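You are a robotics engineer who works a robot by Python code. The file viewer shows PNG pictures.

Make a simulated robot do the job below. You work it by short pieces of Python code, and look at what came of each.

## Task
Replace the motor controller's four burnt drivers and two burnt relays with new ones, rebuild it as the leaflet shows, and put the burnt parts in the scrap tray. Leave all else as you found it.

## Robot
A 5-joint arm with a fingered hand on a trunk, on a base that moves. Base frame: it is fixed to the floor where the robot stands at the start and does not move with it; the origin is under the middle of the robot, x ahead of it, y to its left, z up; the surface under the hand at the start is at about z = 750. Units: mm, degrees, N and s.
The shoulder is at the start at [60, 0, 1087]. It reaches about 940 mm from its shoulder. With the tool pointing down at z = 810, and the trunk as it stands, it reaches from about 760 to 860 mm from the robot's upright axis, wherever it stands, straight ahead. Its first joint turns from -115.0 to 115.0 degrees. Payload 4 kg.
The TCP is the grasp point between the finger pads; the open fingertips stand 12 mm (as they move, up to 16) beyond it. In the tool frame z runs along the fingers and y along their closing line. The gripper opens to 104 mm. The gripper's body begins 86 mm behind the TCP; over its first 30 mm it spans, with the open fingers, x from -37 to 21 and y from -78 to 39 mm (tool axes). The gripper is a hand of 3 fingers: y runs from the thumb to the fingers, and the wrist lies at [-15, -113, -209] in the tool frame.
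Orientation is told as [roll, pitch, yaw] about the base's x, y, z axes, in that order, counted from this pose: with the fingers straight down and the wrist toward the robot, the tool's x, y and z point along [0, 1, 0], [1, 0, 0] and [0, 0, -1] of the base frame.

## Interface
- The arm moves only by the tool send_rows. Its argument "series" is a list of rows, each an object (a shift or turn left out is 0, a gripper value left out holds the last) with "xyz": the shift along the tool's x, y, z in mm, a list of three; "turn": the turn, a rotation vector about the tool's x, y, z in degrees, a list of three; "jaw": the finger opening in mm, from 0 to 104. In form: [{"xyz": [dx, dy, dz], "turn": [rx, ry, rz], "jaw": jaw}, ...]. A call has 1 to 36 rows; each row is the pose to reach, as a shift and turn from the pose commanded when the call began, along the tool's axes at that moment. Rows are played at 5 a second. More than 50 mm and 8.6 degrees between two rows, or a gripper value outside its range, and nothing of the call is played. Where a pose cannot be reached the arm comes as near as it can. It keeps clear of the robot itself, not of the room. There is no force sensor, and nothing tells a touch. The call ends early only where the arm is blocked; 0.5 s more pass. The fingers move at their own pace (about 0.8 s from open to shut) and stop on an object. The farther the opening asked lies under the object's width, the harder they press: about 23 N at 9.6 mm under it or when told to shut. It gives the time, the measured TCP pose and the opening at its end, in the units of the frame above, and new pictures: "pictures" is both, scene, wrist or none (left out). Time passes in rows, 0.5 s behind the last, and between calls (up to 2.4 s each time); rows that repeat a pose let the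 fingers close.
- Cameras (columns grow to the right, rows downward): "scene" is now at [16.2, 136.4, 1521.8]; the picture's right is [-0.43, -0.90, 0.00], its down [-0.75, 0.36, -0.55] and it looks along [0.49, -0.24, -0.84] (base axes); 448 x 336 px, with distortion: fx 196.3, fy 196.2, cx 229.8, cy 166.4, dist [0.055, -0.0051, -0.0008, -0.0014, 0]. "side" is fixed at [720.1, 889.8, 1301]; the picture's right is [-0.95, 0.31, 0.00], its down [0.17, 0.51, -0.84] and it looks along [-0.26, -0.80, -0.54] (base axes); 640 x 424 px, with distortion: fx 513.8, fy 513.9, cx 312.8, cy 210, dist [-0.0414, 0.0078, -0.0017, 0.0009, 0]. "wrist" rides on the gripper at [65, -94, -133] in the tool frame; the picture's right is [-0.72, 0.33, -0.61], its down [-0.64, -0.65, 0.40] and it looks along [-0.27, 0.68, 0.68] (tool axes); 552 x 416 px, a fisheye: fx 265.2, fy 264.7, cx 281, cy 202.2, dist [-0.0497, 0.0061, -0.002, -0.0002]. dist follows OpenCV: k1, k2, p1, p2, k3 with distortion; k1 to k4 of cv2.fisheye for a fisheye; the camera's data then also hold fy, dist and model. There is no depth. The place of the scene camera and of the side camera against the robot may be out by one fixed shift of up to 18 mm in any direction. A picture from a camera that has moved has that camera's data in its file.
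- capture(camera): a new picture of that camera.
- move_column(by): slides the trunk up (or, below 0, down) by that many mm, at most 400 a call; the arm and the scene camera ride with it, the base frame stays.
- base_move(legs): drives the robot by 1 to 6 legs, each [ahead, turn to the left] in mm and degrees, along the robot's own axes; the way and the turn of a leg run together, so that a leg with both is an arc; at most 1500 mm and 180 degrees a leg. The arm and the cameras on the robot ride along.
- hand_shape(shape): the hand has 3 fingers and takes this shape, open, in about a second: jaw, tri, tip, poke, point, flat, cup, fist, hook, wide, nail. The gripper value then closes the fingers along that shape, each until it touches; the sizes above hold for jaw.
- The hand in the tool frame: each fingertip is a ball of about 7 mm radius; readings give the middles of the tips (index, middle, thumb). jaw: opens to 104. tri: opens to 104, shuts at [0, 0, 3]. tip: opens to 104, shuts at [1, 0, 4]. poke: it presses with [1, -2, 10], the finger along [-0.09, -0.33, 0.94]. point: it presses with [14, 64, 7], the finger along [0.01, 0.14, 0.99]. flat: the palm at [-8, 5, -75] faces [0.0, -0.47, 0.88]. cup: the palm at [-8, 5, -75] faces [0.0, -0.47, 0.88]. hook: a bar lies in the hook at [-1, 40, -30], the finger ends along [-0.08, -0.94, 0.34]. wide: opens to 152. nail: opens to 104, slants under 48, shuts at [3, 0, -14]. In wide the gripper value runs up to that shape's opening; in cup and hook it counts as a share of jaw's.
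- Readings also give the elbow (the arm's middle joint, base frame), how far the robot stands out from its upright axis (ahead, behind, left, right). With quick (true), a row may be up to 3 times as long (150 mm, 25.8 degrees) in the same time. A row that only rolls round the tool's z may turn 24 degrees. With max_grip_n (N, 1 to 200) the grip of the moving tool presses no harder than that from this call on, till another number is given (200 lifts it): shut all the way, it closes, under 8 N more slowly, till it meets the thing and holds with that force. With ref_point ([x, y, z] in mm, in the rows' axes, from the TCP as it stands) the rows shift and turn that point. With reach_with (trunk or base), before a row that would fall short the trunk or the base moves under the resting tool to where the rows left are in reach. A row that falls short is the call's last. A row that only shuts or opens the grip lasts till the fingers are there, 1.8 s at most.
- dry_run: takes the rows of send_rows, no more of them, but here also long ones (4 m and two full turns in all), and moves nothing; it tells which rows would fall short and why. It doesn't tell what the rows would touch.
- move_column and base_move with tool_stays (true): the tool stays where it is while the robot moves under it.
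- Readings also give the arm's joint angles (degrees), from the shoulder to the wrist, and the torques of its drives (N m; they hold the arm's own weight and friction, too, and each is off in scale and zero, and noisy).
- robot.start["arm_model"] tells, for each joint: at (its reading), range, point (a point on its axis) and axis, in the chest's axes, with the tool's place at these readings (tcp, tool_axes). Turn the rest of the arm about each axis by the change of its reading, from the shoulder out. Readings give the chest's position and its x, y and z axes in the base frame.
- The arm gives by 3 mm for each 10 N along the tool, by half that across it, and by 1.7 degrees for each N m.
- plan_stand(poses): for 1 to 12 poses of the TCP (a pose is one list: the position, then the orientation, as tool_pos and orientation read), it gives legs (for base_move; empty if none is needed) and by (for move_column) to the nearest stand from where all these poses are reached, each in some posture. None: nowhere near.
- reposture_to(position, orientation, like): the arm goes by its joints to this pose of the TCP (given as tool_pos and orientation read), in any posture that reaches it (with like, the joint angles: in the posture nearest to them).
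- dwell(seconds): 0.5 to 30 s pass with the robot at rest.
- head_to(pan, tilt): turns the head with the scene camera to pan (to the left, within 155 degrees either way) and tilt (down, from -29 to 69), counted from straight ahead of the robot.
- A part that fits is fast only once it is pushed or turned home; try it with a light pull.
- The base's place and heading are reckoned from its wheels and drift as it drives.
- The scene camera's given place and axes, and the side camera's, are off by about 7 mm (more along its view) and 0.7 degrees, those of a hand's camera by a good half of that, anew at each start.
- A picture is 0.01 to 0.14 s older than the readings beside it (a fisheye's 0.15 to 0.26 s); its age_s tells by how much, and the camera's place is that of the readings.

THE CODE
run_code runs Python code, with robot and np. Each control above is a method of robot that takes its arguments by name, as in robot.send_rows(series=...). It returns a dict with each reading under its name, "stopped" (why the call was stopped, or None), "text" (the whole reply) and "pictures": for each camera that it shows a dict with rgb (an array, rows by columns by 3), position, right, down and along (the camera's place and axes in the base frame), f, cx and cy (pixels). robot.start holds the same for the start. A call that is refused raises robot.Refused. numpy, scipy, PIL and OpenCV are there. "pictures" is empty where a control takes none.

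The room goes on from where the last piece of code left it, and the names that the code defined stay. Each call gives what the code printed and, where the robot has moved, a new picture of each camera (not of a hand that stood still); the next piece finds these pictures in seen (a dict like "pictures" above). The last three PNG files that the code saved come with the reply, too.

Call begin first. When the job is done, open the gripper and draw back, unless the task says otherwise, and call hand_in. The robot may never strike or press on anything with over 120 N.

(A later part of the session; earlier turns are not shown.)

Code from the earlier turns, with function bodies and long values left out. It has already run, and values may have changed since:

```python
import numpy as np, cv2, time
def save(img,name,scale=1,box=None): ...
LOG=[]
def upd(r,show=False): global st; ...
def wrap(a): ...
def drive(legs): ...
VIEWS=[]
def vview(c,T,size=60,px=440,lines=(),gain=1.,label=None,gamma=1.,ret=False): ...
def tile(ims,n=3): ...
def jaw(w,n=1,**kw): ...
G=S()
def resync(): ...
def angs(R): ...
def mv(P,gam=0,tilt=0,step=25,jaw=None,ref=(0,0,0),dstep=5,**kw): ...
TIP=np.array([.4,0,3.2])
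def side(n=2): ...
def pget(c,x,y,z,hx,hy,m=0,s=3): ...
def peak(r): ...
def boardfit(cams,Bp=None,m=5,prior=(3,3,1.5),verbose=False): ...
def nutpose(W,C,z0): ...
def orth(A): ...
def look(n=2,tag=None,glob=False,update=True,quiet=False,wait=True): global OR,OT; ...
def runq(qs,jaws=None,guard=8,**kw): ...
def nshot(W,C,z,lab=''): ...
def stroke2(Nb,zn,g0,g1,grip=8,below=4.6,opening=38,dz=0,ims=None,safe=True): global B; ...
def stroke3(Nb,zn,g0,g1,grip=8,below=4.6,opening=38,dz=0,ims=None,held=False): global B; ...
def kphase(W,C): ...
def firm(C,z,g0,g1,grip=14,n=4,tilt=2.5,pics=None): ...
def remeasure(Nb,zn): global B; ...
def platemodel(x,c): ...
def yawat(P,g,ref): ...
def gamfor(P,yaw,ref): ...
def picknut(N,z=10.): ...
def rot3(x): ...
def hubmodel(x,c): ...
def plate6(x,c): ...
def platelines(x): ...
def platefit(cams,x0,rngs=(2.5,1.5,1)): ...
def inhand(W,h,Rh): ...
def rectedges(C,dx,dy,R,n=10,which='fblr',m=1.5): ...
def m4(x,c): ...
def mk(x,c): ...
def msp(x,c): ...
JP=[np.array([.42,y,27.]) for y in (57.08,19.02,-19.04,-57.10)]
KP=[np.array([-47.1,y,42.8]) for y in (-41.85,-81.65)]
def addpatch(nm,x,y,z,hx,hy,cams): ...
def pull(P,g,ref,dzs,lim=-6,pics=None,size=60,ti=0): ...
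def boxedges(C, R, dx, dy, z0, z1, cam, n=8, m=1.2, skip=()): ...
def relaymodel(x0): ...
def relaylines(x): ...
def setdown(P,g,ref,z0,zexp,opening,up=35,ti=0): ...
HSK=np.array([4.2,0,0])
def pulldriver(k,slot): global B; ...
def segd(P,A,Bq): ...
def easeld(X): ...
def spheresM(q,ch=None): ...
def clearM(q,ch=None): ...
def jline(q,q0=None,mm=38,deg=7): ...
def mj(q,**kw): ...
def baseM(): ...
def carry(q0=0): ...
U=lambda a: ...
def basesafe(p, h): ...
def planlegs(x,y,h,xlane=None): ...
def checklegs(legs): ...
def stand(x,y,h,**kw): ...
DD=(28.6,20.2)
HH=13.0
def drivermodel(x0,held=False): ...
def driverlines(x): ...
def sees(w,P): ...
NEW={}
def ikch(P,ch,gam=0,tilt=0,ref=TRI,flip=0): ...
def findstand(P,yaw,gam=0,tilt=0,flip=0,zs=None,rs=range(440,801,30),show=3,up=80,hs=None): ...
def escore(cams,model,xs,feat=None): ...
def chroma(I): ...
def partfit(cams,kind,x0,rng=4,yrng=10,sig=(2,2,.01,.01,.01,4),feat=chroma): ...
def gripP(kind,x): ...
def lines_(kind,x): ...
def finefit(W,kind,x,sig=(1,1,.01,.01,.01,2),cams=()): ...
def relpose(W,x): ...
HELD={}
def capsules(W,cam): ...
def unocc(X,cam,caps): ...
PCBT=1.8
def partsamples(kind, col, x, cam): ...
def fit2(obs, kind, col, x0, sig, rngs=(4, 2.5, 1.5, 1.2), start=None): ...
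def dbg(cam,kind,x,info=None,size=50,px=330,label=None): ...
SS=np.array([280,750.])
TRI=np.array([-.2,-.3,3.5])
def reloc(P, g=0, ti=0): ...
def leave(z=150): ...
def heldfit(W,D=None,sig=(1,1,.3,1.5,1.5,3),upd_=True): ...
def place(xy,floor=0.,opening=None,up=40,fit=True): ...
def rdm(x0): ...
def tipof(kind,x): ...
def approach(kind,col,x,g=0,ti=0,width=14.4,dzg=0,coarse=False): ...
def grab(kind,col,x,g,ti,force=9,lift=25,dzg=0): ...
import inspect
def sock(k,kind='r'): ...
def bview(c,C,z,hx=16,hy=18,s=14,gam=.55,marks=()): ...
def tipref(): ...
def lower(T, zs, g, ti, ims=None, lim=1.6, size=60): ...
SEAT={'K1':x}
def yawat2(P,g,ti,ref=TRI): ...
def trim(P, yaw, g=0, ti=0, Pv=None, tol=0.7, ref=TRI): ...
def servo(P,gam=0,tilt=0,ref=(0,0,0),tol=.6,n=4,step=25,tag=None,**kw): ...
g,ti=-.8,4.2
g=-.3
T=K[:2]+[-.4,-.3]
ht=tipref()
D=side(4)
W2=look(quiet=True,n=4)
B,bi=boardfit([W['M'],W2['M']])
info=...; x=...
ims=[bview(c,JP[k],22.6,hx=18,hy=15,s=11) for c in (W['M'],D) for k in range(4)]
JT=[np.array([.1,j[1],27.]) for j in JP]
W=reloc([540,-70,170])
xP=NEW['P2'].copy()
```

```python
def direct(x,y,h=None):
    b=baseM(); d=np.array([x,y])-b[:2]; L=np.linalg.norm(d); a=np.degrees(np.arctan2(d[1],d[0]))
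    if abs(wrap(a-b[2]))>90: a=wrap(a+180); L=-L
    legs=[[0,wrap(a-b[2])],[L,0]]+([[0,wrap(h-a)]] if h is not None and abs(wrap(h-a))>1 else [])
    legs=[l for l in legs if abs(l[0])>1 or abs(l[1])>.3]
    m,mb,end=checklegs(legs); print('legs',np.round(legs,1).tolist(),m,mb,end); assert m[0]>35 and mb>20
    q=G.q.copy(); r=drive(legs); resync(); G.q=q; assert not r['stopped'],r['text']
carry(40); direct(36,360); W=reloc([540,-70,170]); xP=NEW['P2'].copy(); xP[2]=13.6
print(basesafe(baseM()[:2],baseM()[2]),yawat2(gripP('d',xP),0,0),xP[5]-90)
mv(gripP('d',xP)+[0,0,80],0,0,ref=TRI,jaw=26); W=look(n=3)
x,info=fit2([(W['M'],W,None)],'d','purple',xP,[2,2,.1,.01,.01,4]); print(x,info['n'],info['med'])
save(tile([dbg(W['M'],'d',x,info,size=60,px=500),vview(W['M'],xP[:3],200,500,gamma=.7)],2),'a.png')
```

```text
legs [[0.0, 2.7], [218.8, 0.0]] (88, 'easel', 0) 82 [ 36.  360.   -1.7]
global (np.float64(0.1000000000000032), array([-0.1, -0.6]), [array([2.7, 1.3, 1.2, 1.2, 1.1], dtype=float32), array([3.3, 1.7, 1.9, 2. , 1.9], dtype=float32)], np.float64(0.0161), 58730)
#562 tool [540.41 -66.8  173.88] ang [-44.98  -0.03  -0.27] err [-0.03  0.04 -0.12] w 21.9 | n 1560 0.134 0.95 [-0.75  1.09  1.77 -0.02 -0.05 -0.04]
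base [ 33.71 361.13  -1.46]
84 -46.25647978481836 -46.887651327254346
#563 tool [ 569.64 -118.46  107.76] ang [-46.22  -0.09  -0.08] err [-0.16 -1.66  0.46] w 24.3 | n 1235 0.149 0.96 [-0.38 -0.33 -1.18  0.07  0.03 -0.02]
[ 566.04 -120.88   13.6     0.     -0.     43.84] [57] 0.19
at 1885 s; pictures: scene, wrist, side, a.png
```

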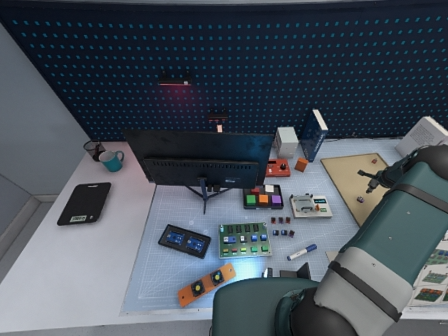

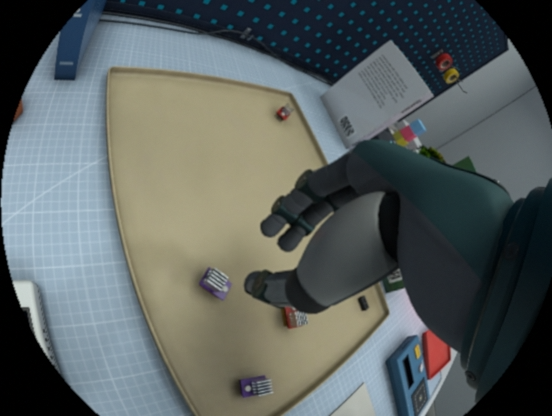

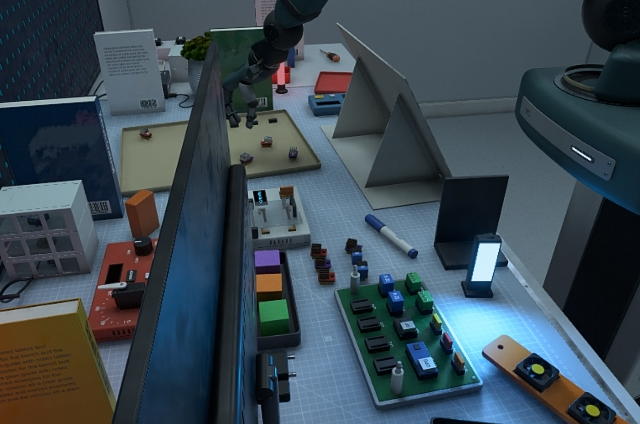

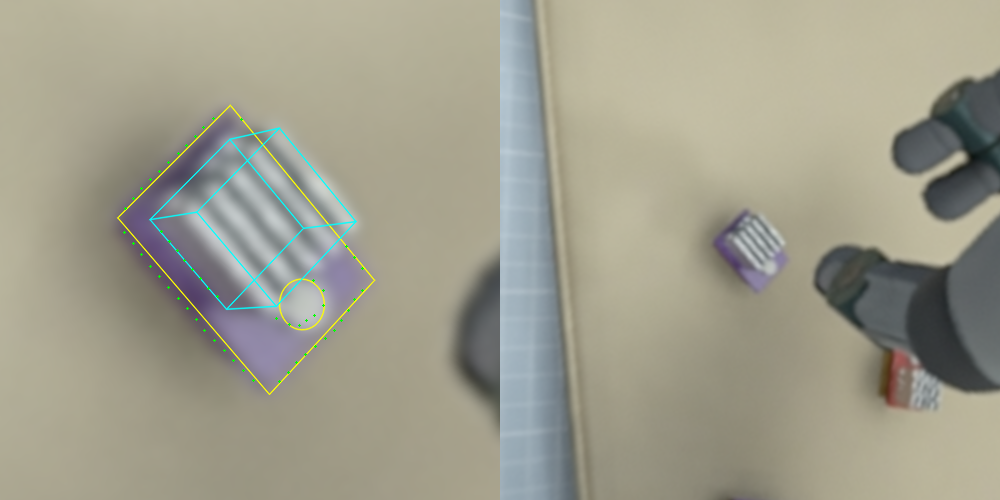

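```python
xP,ims=approach('d','purple',x,0,0,width=14.4)
ims+=grab('d','purple',xP,0,0,force=9)
save(tile(ims,2),'a.png'); print(st['fingertips'])
```

```text
part [ 565.91 -121.14   13.59    0.     -0.     43.73] [55, 33] 0.1 hand yaw -46.56478108908727 (114, 'flasher', 2)
#567 servo [ 568.94 -118.24   36.79] e [ 0.34  0.02 -0.24] ang [-46.2   -0.11  -0.02] it 2 w 24.3 n 684 0.98
part [ 566.02 -121.62   13.59    0.     -0.     44.11] [31] 0.2
#572 servo [ 569.04 -118.7    23.79] e [0.4  0.11 0.  ] ang [-46.2   -0.12  -0.04] it 4 w 24.3 n 559 0.97
tips [[20.4, 10.0, -0.3], [20.5, -7.3, -0.5], [-20.5, 0.2, 0.5]] (92, 'flasher', 9)
gripped [ 567.5  -123.7    13.59    0.16    0.36   43.92] d [ 1.48 -2.08  0.    0.16  0.36 -0.19] [23] 0.2 7.0 [[8.8, 10.3, 3.7], [-9.0, 12.0, 3.7], [-0.3, -13.2, 2.4]]
held [ 567.76 -123.07   38.88    0.06    0.63   43.37] d [-0.28 -0.01 -0.02 -0.11  0.3  -0.59] [21] 0.21
in hand [-5.41  1.88 13.91] yaw off 89.53864528386111 7.0
[[8.8, 10.3, 3.7], [-9.0, 12.0, 3.7], [-0.1, -12.2, 3.8]]
at 1901 s; pictures: scene, wrist, side, a.png
```

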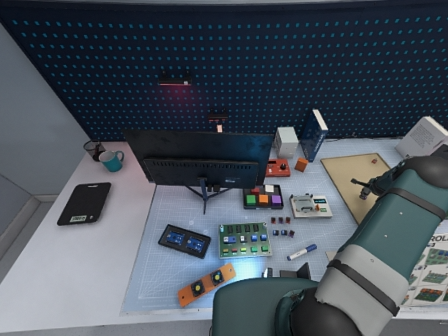

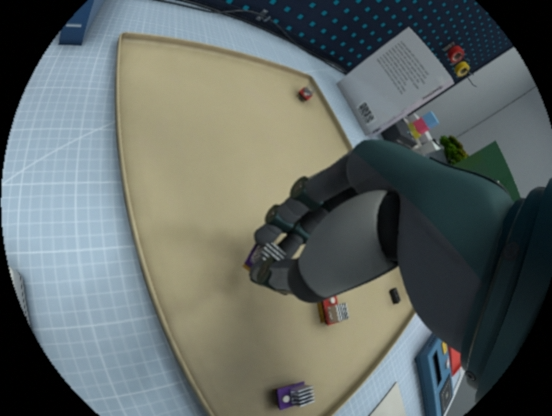

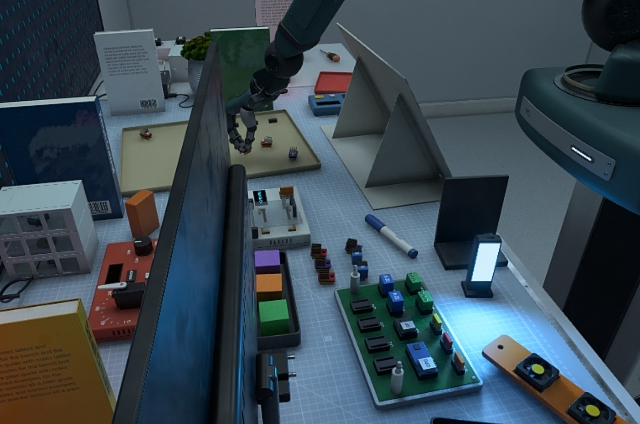

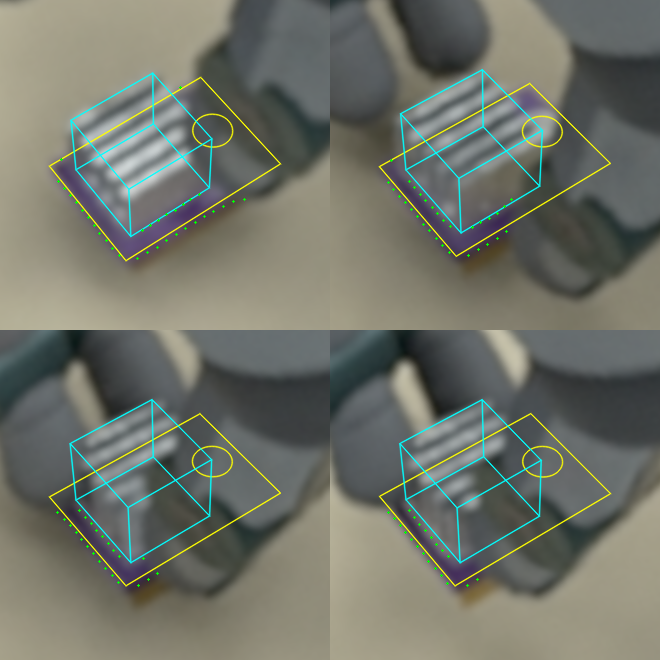

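```python
last=None
for l in LOG:
    w=l.get('gripper_width')
    if w is not None and 5<w<10.5:
        t=l.get('fingertips')
        if last is None or abs(l['time']-last)>15 if 'time' in l else True: print(l.get('time'),w,t); last=l.get('time')
print([k for k in st])
print(findstand([*SS,21],-45,rs=range(500,781,30),hs=[0]))
print(findstand([*SS,21],45,rs=range(440,781,30),hs=[0]))
```

```text
113.1 10.2 [[2.8, 10.5, -13.9], [-9.5, -3.5, -48.3], [2.1, -12.9, -15.9]]
1319.9 10.4 [[9.8, 11.0, 4.3], [-7.7, 12.7, 3.8], [1.1, -15.5, 3.2]]
1354.8 10.2 [[9.2, 10.2, 4.0], [-8.0, 13.4, 4.3], [0.0, -14.1, 2.6]]
1382.4 10.2 [[8.9, 10.2, 3.6], [-8.5, 10.5, 4.5], [-0.4, -15.5, 2.2]]
1418.5 10.1 [[9.4, 11.0, 3.9], [-8.7, 11.9, 4.8], [-0.5, -15.2, 3.2]]
1453.0 10.1 [[9.4, 10.3, 3.4], [-9.5, 10.1, 4.5], [-1.7, -16.0, 3.2]]
1897.6 8.8 [[9.2, 12.3, 3.2], [-9.3, 12.0, 4.3], [-0.3, -14.5, 2.6]]
['stopped', 'text', 'time', 'tool_pos', 'orientation', 'gripper_width', 'shape', 'fingertips', 'joint angles', 'joint torques', 'elbow', 'trunk travel left (down, up)', 'robot x, y, heading', 'stands out', 'chest position', 'chest axes', 'head pan, tilt', 'pictures']
   680 425 [-271.2 1220.3    0. ] (237, 'monitor', 1) 56 [ 1. 71.  0. 74.  0. -2. -0.] -43.8
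   710 425 [-292.4 1241.5    0. ] (237, 'monitor', 1) 74 [ 1. 75.  0. 64.  0.  4. -0.] -43.8
   740 425 [-313.6 1262.7    0. ] (237, 'monitor', 1) 94 [ 1. 80.  0. 52.  0. 11. -0.] -43.9
[-271.2 1220.3    0. ]
   440 425 [-80.5 428.6   0. ] (236, 'monitor', 3) 193 [  2.  55.   0. 126.   0. -38.  -0.] 46.9
   470 425 [-101.7  407.4    0. ] (236, 'monitor', 3) 202 [  2.  56.   0. 121.   0. -34.  -0.] 46.8
   500 425 [-122.9  386.1    0. ] (236, 'monitor', 3) 214 [  2.  57.   0. 116.   0. -29.  -0.] 46.7
[-80.5 428.6   0. ]
at 1901 s; pictures: none, as the robot has not moved
```

```python
s=findstand([*SS,21],-38,rs=range(530,621,30),hs=[0]); print(s)
leave(170); carry(40)
b=baseM(); legs=[[-250,0]]; print(checklegs(legs)); q=G.q.copy(); r=drive(legs); resync(); G.q=q
carry(0); stand(-225,1085,0); W=reloc([*SS,150]); x,info=heldfit(W,upd_=False); print(yawat([*SS,25],HELD['g'],TRI),st['gripper_width'])
save(tile([dbg(W['M'],'d',x,info,size=60,px=500)],1),'a.png')
```

```text
530 425 [-206.6 1064.5    0. ] (235, 'monitor', 1) 53 [  2.  58.   0. 110.   0. -25.  -0.] -36.4
   560 425 [-230.2 1083.     0. ] (235, 'monitor', 1) 63 [  2.  60.   0. 104.   0. -21.  -0.] -36.5
   590 425 [-253.9 1101.5    0. ] (235, 'monitor', 1) 75 [  1.  62.   0.  97.   0. -16.  -0.] -36.6
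[-206.6 1064.5    0. ]
((80, 'easel', 0), 107, array([-216.21,  367.48,   -1.46]))
legs [[0.0, -87.5], [-714.5, 0.0], [0.0, 89.4]] (123, 'easel', 1) 58 [-225. 1085.   -0.]
global (np.float64(0.1000000000000032), array([ 1.9, -0.7]), [array([1.2, 0.9, 0.6, 0.5, 0.7], dtype=float32), array([2.2, 0.7, 0.7, 0.9, 1.3], dtype=float32)], np.float64(0.0084), 109509)
#575 tool [279.2  744.77 152.61] ang [-38.09  -0.19   0.22] err [-0.03  0.02 -0.09] w 7.4 | n 1234 0.118 0.97 [ 0.05 -0.87 -1.36  0.02 -0.06  0.06]
base [-229.37 1079.81    1.69]
held [278.8  737.12 138.77  -0.09   0.54  49.72] d [ 1.44 -2.17  0.03  0.1  -0.2  -1.72] [4] 0.21
-37.86878033786138 7.4
at 1928 s; pictures: scene, wrist, side, a.png
```

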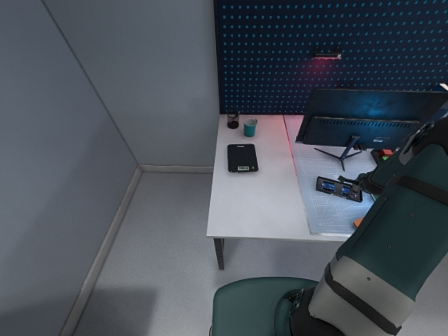

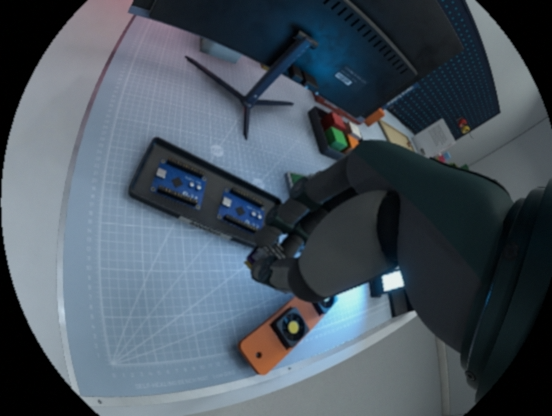

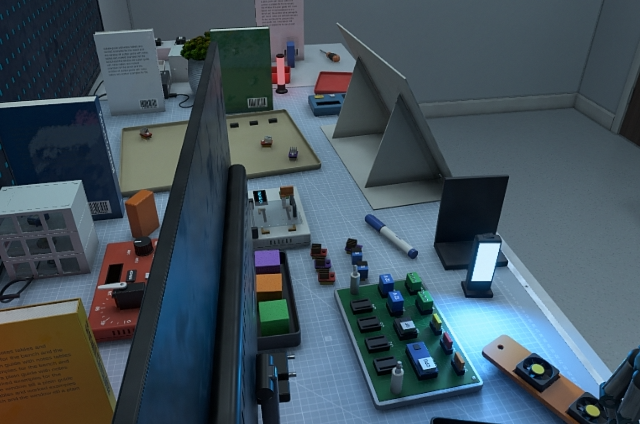

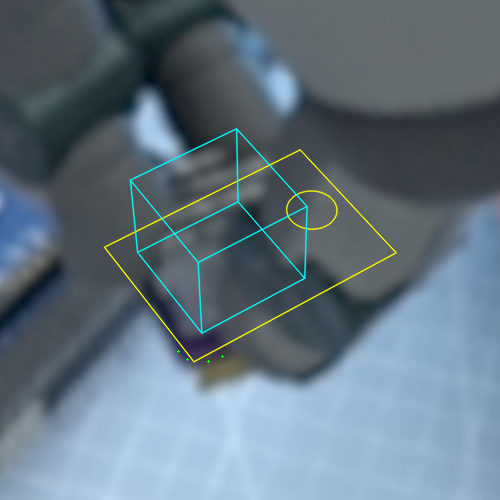

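```python
mv([*SS,45],0,0,ref=TRI,step=20); W=look(n=6)
x0=inhand(W,HELD['h'],HELD['R']); print(st['fingertips'])
Wp=VIEWS[574] if isinstance(VIEWS,(list,dict)) else None
print(Wp['id'] if Wp else None)
ims=[dbg(W['M'],'d',x0,None,size=50,px=500),vview(W['M'],x0[:3],50,500,gamma=.55)]
if Wp and 'M' in Wp:
    xp_=inhand(Wp,HELD['h'],HELD['R']); ims+=[dbg(Wp['M'],'d',xp_,None,size=50,px=500),vview(Wp['M'],xp_[:3],50,500,gamma=.55)]
save(tile(ims,2),'a.png')
```

```text
#576 tool [279.77 751.43  47.37] ang [-37.93   0.05   0.1 ] err [-0.59  1.46 -1.13] w 7.4 | n 824 0.104 0.99 [ 1.2  -0.45  0.47 -0.02 -0.11 -0.02]
[[9.0, 9.2, 3.5], [-9.2, 10.2, 4.6], [-0.4, -11.5, 2.8]]
574
at 1930 s; pictures: scene, wrist, side, a.png
```

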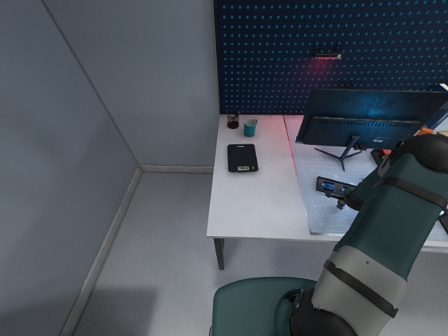

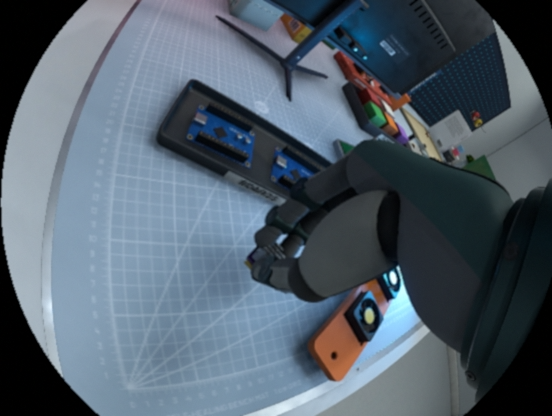

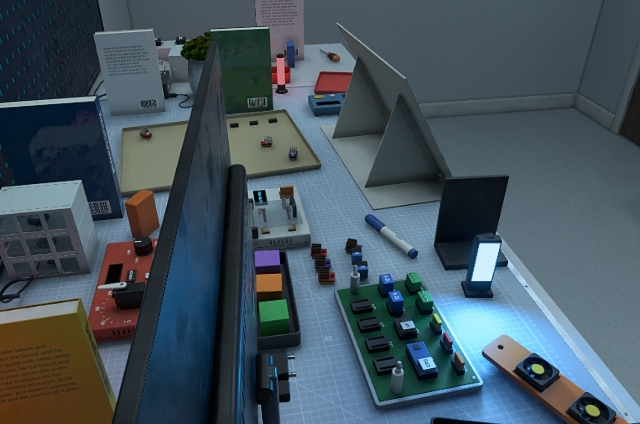

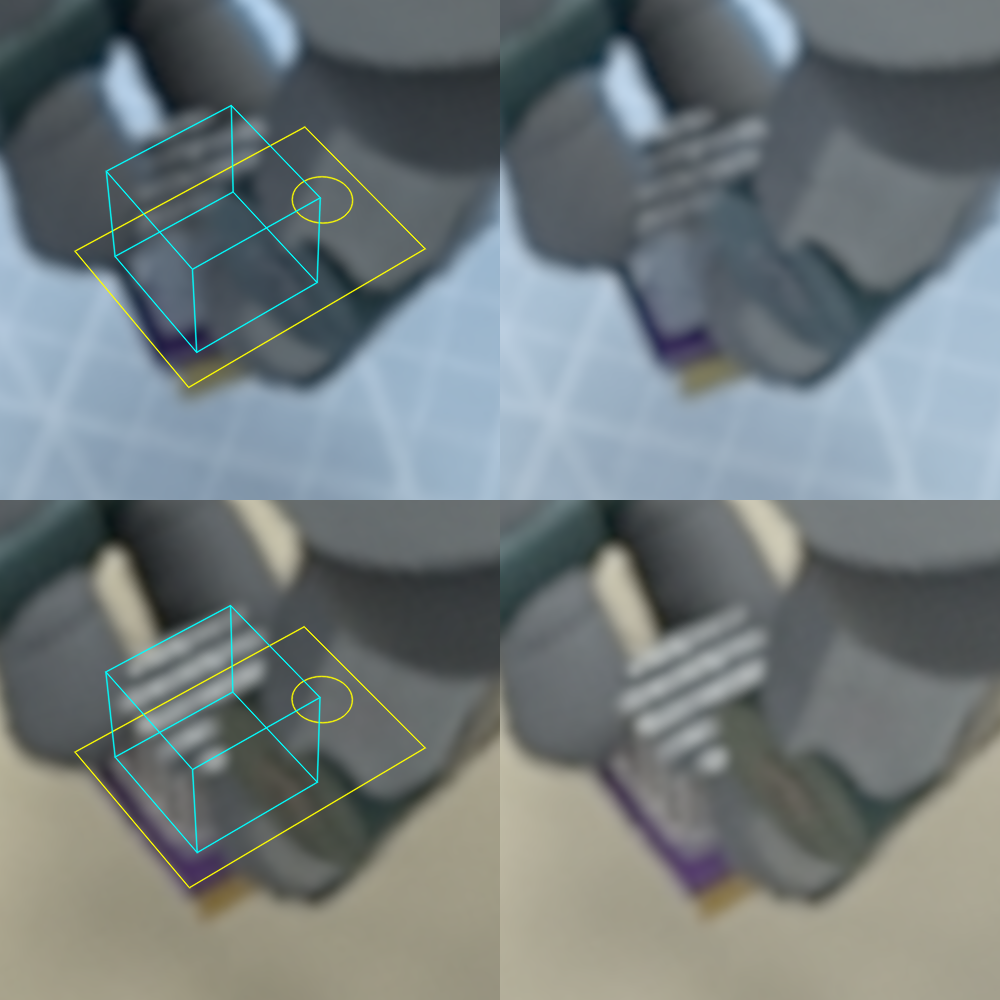

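```python
W=servo(np.array([*SS,27.]),0,0,ref=TRI,step=6,tol=.7,n=2); ims=[]
for z in (23.5,22,20.7,19.4,18.1):
    mv([*SS,z],0,0,ref=TRI,step=1.5); W=look(update=False,quiet=True,n=2); za=(W['p']+W['R']@TRI)[2]; print(z,round(za,2),st['gripper_width'])
    ims.append(vview(W['M'],[*SS,12],50,330,gamma=.55,label=z))
    if za-z>1.1: break
save(tile(ims,3),'a.png')
```

```text
#578 servo [280. 750.  27.] e [-0.86  1.05  0.89] ang [-37.95   0.03   0.09] it 2 w 8.5 n 720 0.98
23.5 23.44 8.4
22 22.14 8.4
20.7 20.67 8.4
19.4 19.71 8.4
18.1 19.71 8.4
at 1939 s; pictures: scene, wrist, side, a.png
```

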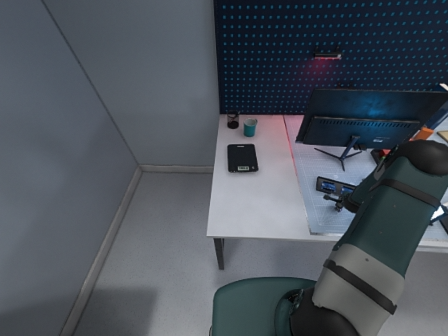

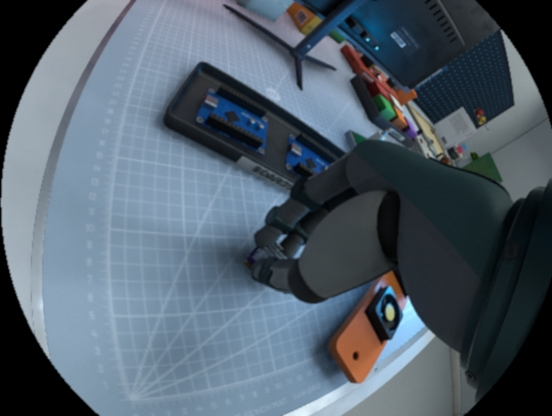

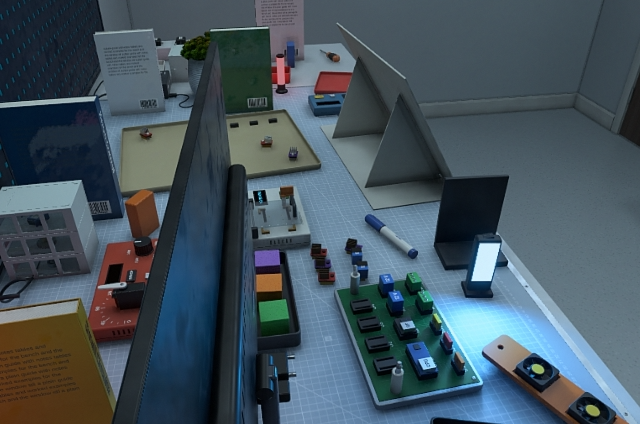

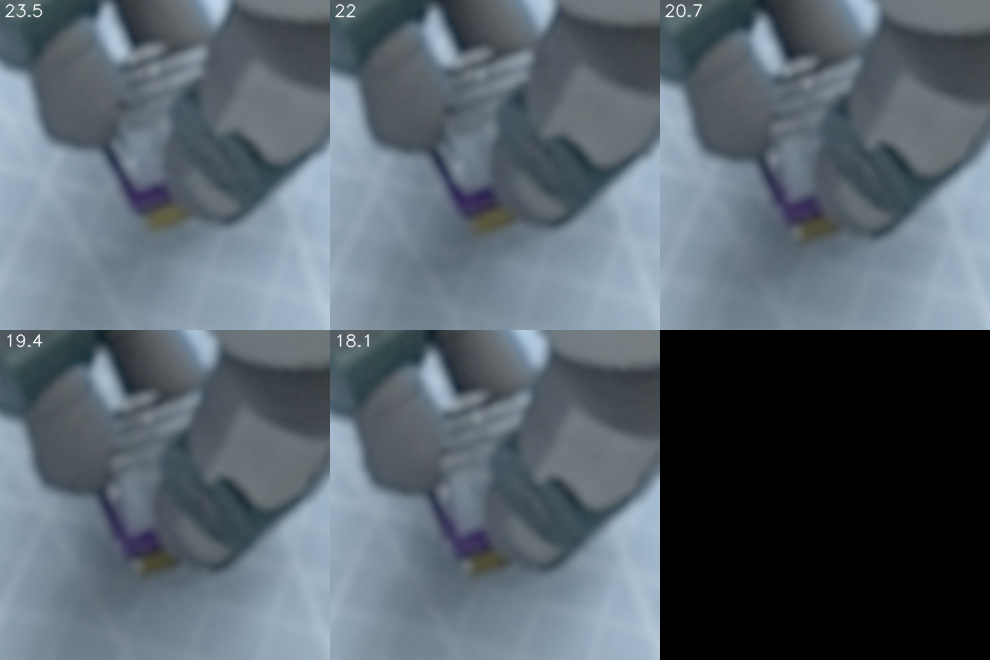

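```python
mv([*SS,19.2],0,0,ref=TRI); jaw(26,max_grip_n=4); W2=look(update=False,quiet=True)
mv([*SS,50],0,0,ref=TRI,step=6); W3=look(quiet=True,n=3); mv([*SS,80],0,0,ref=TRI,step=12); W4=look(quiet=True,n=3)
best=None
for ya in (30,40,50,60):
    x0=np.r_[np.array(SS)-4.2*U(ya),10.6,0,0,ya]; x,info=partfit([W3['M'],W4['M']],'d',x0,rng=3,yrng=5)
    if best is None or info['score']>best[1]: best=(x,info['score'])
xP,info=fit2([(w['M'],w,None) for w in (W3,W4)],'d','purple',best[0],[2,2,.3,.01,.01,5]); print(best,xP,info['n'],info['med'])
save(tile([dbg(w['M'],'d',xP,info,px=440) for w in (W2,W3,W4)],3),'a.png')
```

```text
(array([276.98, 746.23,  10.6 ,  -0.  ,  -0.  ,  33.3 ]), 4.38) [277.93 745.65  10.53  -0.    -0.    34.45] [29, 50] 0.21
at 1945 s; pictures: scene, wrist, side, a.png
```

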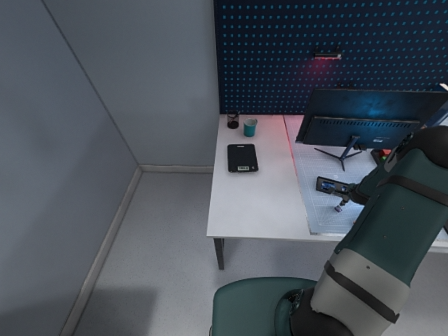

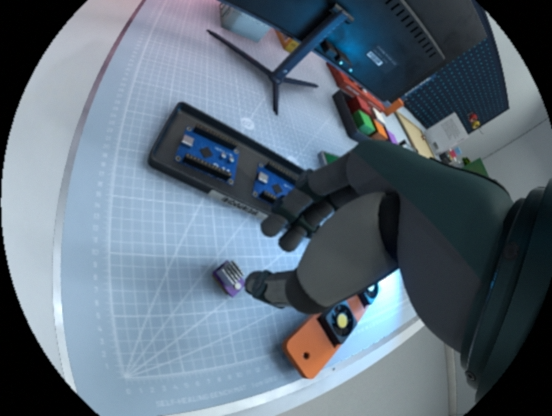

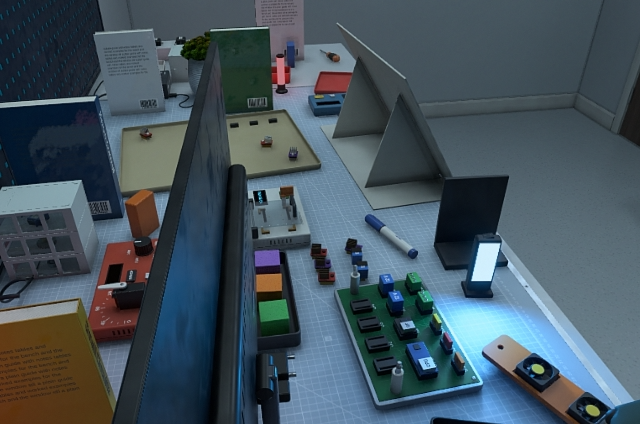

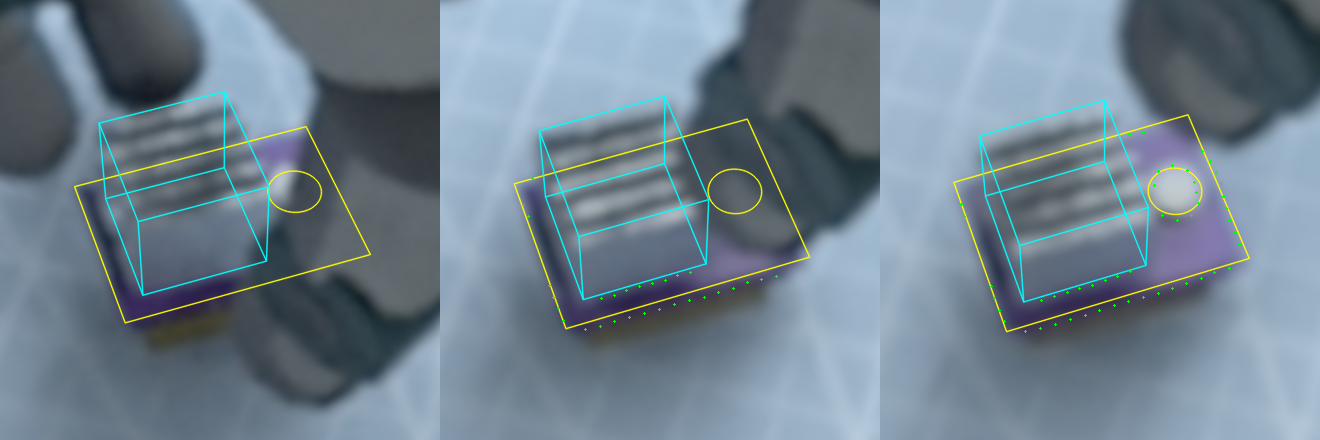

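```python
mv([*SS,120],0,0,ref=TRI)
upd(robot.hand_shape(shape='tip')); print(TIP)
for w in (30,26,22,18,14,11):
    jaw(w,n=2); t=np.array(st['fingertips']); print(w,st['gripper_width'],t.tolist(),'mid',(t[0]+t[2])/2,'yaw of line',np.degrees(np.arctan2(t[0,0]-t[2,0],t[0,1]-t[2,1])).round(1))
jaw(26); W=look(quiet=True); save(W['M'],'a.png',2)
for l in LOG:
    if l.get('shape')=='tip' and 15<l['gripper_width']<25 and 900<l['time']<930: print(l['time'],l['gripper_width'],l['fingertips'])
```

```text
[0.4 0.  3.2]
30 30.4 [[-0.1, 22.3, 3.6], [-9.3, -3.9, -47.1], [-0.3, -23.1, 3.1]] mid [-0.2  -0.4   3.35] yaw of line 0.3
26 26.8 [[0.2, 19.8, 4.2], [-9.3, -3.9, -47.1], [0.1, -20.9, 2.9]] mid [ 0.15 -0.55  3.55] yaw of line 0.1
22 24.8 [[1.2, 18.4, 3.4], [-9.3, -3.9, -47.1], [0.6, -18.8, 1.8]] mid [ 0.9 -0.2  2.6] yaw of line 0.9
18 20.2 [[0.7, 16.4, 3.8], [-10.0, -3.1, -47.7], [0.5, -17.4, 3.5]] mid [ 0.6  -0.5   3.65] yaw of line 0.3
14 14.1 [[0.4, 14.6, 4.6], [-9.7, -3.7, -47.1], [-0.1, -15.1, 3.1]] mid [ 0.15 -0.25  3.85] yaw of line 1.0
11 12.1 [[0.3, 9.3, 3.2], [-9.0, -4.0, -49.0], [-0.4, -10.7, 2.3]] mid [-0.05 -0.7   2.75] yaw of line 2.0
901.0 16.6 [[0.4, 16.7, 5.0], [-9.2, -2.7, -57.8], [-0.9, -18.0, 2.7]]
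908.9 19.2 [[0.3, 16.7, 3.2], [-9.7, -3.2, -50.4], [0.1, -19.1, 2.0]]
914.2 17.9 [[0.3, 16.7, 3.2], [-8.0, -3.6, -58.5], [0.5, -18.0, 3.4]]
922.3 19.7 [[-0.3, 17.8, 4.1], [-9.1, -2.7, -51.8], [1.2, -16.7, 3.0]]
927.5 18.8 [[-0.2, 16.2, 3.8], [-8.8, -1.5, -59.9], [1.0, -17.6, 3.3]]
at 1955 s; pictures: scene, wrist, side, a.png
```

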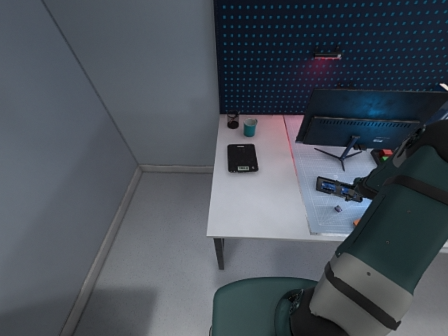

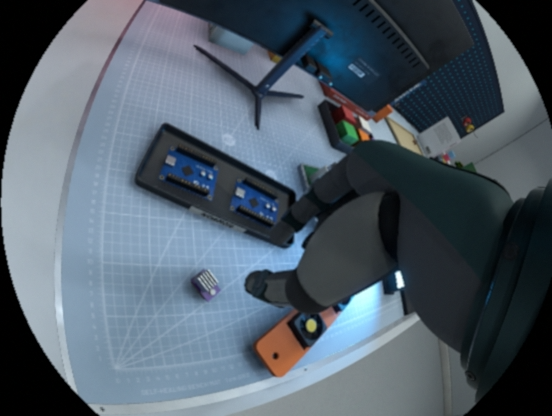

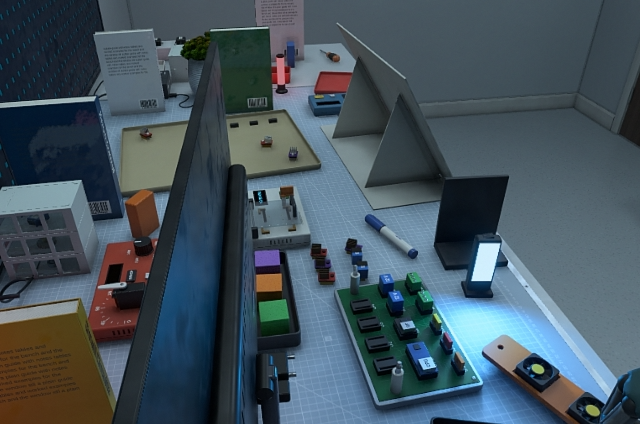

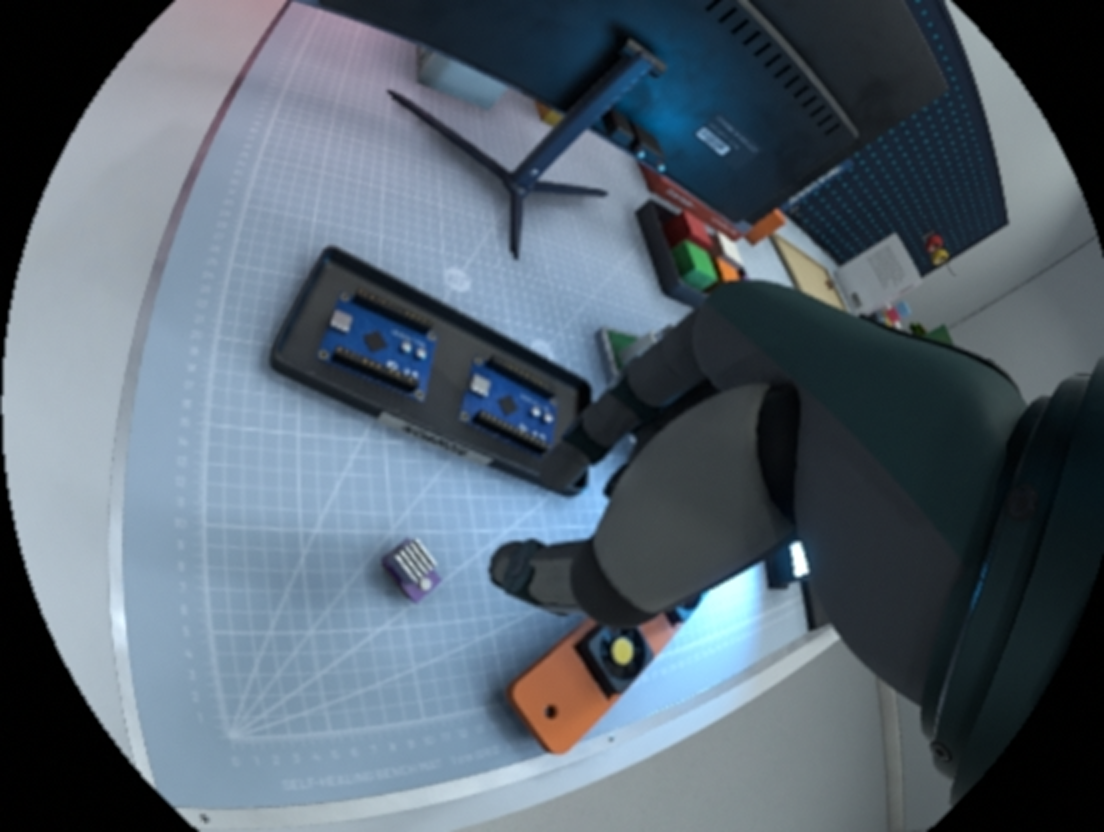

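```python
TIPD=np.array([.2,-.3,3.4])
def cref(): return TIPD if st['shape']=='tip' else np.array(TRI)
exec(inspect.getsource(approach).replace('ref=TRI;','ref=cref();'))
exec(inspect.getsource(grab).replace('ref=TRI;','ref=cref();'))
s=findstand(gripP('d',xP),xP[5],rs=range(440,561,30),hs=[0]); print(s)
leave(150); carry(); stand(-160,455,0); W=reloc([*SS,150]); print(yawat2(gripP('d',xP),0,0,TIPD),xP[5])
```

```text
440 424 [-132.9  487.     0. ] (233, 'monitor', 1) 258 [  2.  55.   0. 126.   0. -38.  -0.] 36.4
   470 424 [-157.6  470.1    0. ] (233, 'monitor', 1) 269 [  2.  56.   0. 121.   0. -34.  -0.] 36.3
   500 424 [-182.4  453.1    0. ] (233, 'monitor', 1) 280 [  2.  57.   0. 116.   0. -29.  -0.] 36.1
[-132.9  487.     0. ]
legs [[0.0, -85.4], [628.7, 0.0], [0.0, 83.7]] (118, 'easel', 0) 64 [-160.  455.    0.]
global (np.float64(-0.3999999999999968), array([-4.9, -2.2]), [array([1. , 0.7, 0.4, 0.3, 0.6], dtype=float32), array([1.6, 0.6, 0.6, 0.7, 0.9], dtype=float32)], np.float64(0.0062), 108056)
#588 tool [279.88 752.6  155.15] ang [37.    0.18  0.22] err [ 0.   -0.03 -0.03] w 23.6 | n 710 0.115 0.97 [-0.68 -0.27  0.25 -0.03 -0.07  0.1 ]
base [-150.78  452.95   -2.08]
36.686809723710766 34.45137737225602
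at 1976 s; pictures: scene, wrist, side
```

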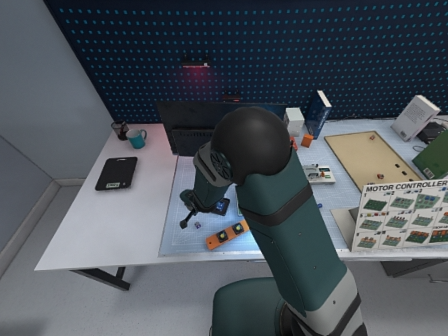

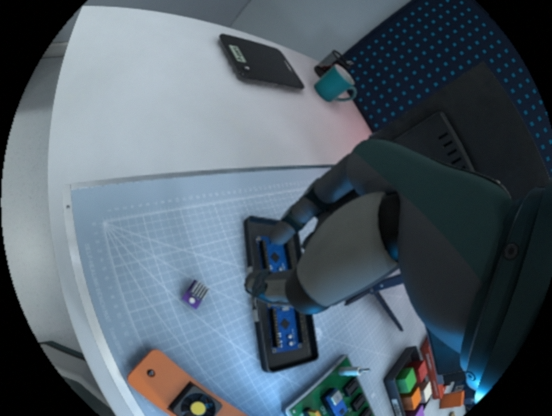

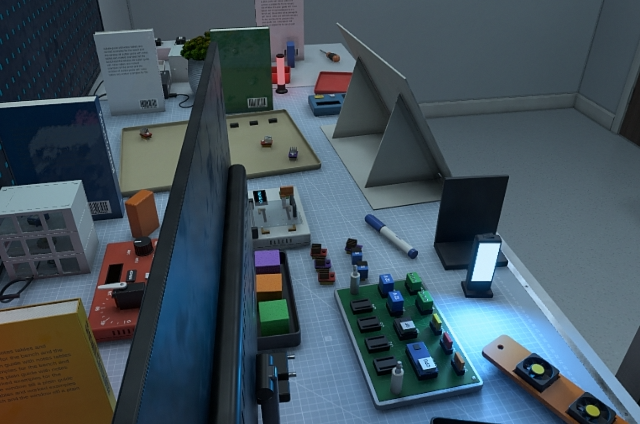

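```python
xP,ims=approach('d','purple',xP,.7,0,width=14.4)
ims+=grab('d','purple',xP,.7,0,force=7)
for i in range(2):
    upd(robot.dwell(seconds=5)); W=look(quiet=True,n=3,update=False); x,info=heldfit(W,upd_=False); ims.append(dbg(W['M'],'d',x,info)); print(st['gripper_width'],st['fingertips'])
save(tile(ims,3),'a.png')
```

```text
part [278.63 746.43  10.52   0.    -0.    33.91] [53, 46] 0.28 hand yaw 35.79576725297932 (236, 'monitor', 1)
#592 servo [282.12 748.78  33.72] e [-0.26 -0.89 -0.68] ang [35.72  0.63  0.02] it 2 w 23.6 n 300 0.98
part [279.38 746.7   10.52   0.    -0.    34.72] [26] 0.18
#596 servo [282.83 749.09  20.72] e [0.34 0.15 0.03] ang [35.6   0.67  0.01] it 3 w 23.6 n 260 0.98
tips [[19.7, -0.2, -1.1], [-4.0, -9.9, 50.2], [-20.5, -0.1, 0.2]] (234, 'monitor', 1)
gripped [279.76 747.17  10.51  -0.19   2.63  35.53] d [ 0.38  0.47 -0.01 -0.19  2.63  0.81] [30] 0.18 7.7 [[0.3, 12.1, 4.6], [-8.1, -1.5, -58.1], [0.2, -14.4, 3.4]]
held [278.35 747.15  35.81  -0.14   2.93  34.67] d [ 0.11 -0.2  -0.01 -0.02  0.3  -0.92] [26] 0.14
in hand [ 0.16 -4.19 13.72] yaw off -1.0079364852807942 7.7
held [278.29 747.09  35.68  -0.13   3.2   34.63] d [-0.03 -0.03 -0.01  0.01  0.26 -0.03] [28] 0.18
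7.7 [[0.3, 12.1, 4.6], [-8.1, -1.5, -58.1], [0.2, -14.4, 3.4]]
held [278.3  747.13  35.69  -0.18   3.31  34.66] d [-0.03  0.   -0.02 -0.04  0.36 -0.  ] [29] 0.12
7.7 [[0.3, 12.1, 4.6], [-8.1, -1.5, -58.1], [0.2, -14.4, 3.4]]
at 2003 s; pictures: scene, wrist, side, a.png
```

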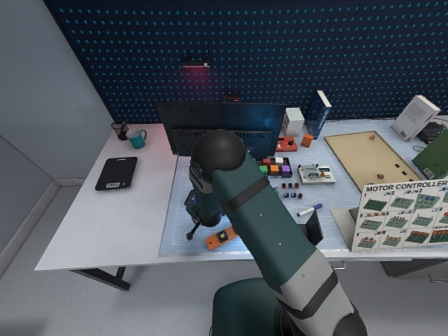

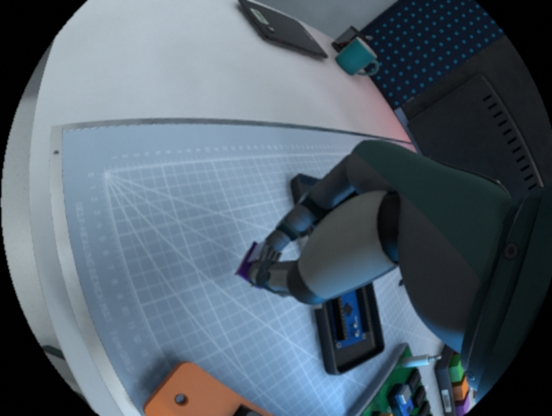

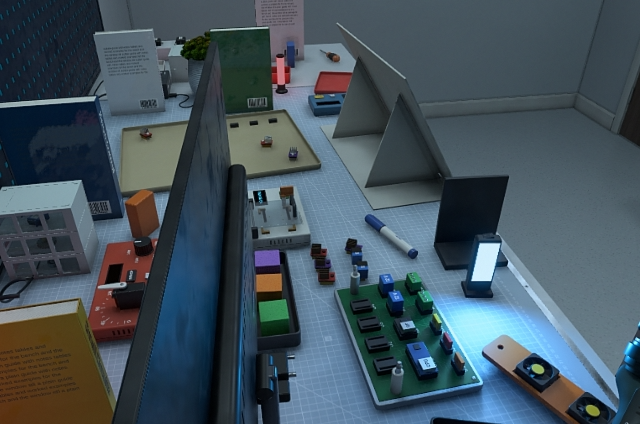

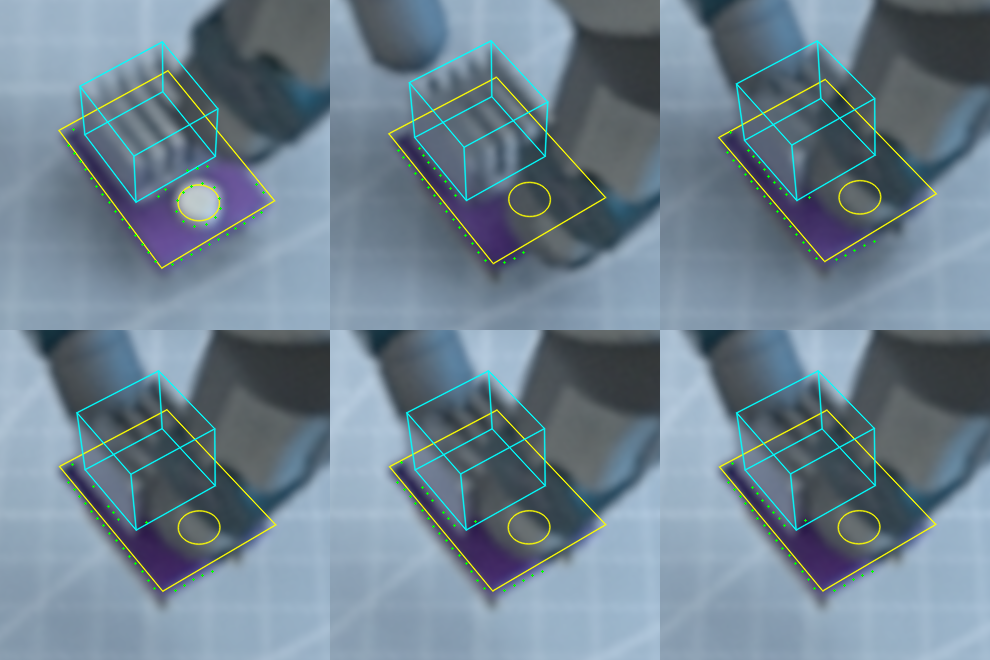

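```python
leave(150); ht=tipref(); mv([370,500,150],0,2,ref=TIPD); W=look(); B,bi=boardfit(W['M']); print(B,bi)
J=B(JT[0]+HSK); W=trim([*J[:2],37],B.a+1,0,2.5,Pv=[370,510,150],ref=TIPD)
```

```text
#601 tool [370.82 499.46 156.46] ang [3.93 0.19 1.99] err [ 0.62 -0.35  3.05] w 6.8 | n 1706 0.125 0.98 [-0.82  0.01  0.32  0.01 -0.09  0.05]
Pose(433.15,456.07,1.60) {'n': 18, 'med': 0.13}
trim -2.54 [[0, 23.075645451141195]] (144, 'lamp', 2) 220
global (np.float64(3.552713678800501e-15), array([0.5, 0.3]), [array([3.3, 1.7, 1.7, 1.6, 1.5], dtype=float32), array([3.7, 1.9, 2. , 2.1, 1.9], dtype=float32)], np.float64(0.0175), 61387)
base [-151.52  452.71   20.83] yaw left 0.021481719175284297
at 2012 s; pictures: scene, wrist, side
```

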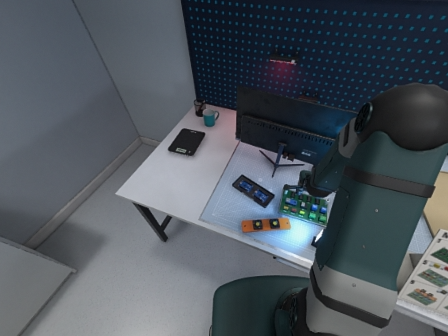

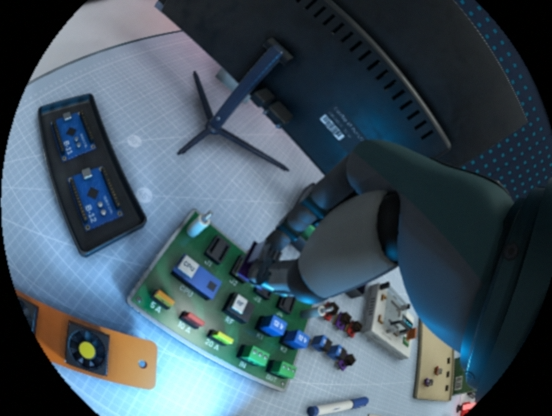

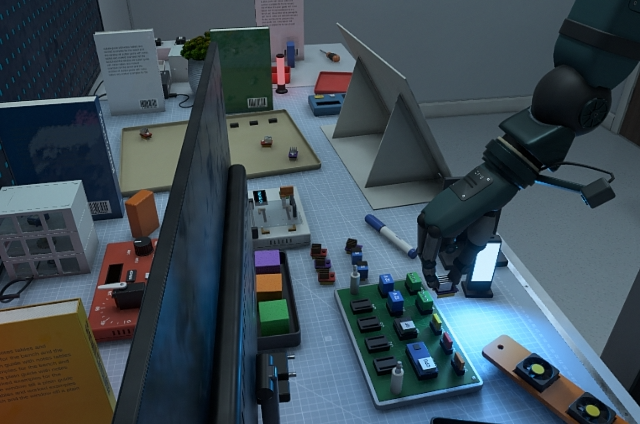

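```python
g,ti=.3,2.5; ht=tipref(); J=B(JT[0])
mv([*J[:2],80],g,ti,ref=ht); W=look(quiet=True)
mv([*J[:2],36],g,ti,ref=ht,step=10); W=look(quiet=True,n=4); D=side(4); B,bi=boardfit(W['M']); J=B(JT[0]); print(B,bi)
x,info=heldfit(W,D,sig=(1.5,1.5,1.5,3,3,3)); print('tip',tipof('d',x),J,angs(W['R']),HELD['h'],info['sd'])
save(tile([dbg(W['M'],'d',x,info,px=440),dbg(D,'d',x,info,px=440),vview(W['M'],[*J[:2],35],80,440,gamma=.6),vview(D,[*J[:2],38],70,440,gamma=.6)],2),'a.png')
```

```text
Pose(432.76,456.02,1.63) {'n': 13, 'med': 0.1}
held [430.95 513.55  47.87  -0.52  -0.26   3.17] d [ 0.54  0.71 -0.1   0.13 -0.61  2.01] [20, 28] 0.15
tip [431.01 513.46  37.27] [431.24 513.08  27.  ] [2.19 0.22 2.59] [ 0.85 -3.63 13.85] [0.24 0.31 0.57 2.71 2.23 1.66]
at 2015 s; pictures: scene, wrist, side, a.png
```

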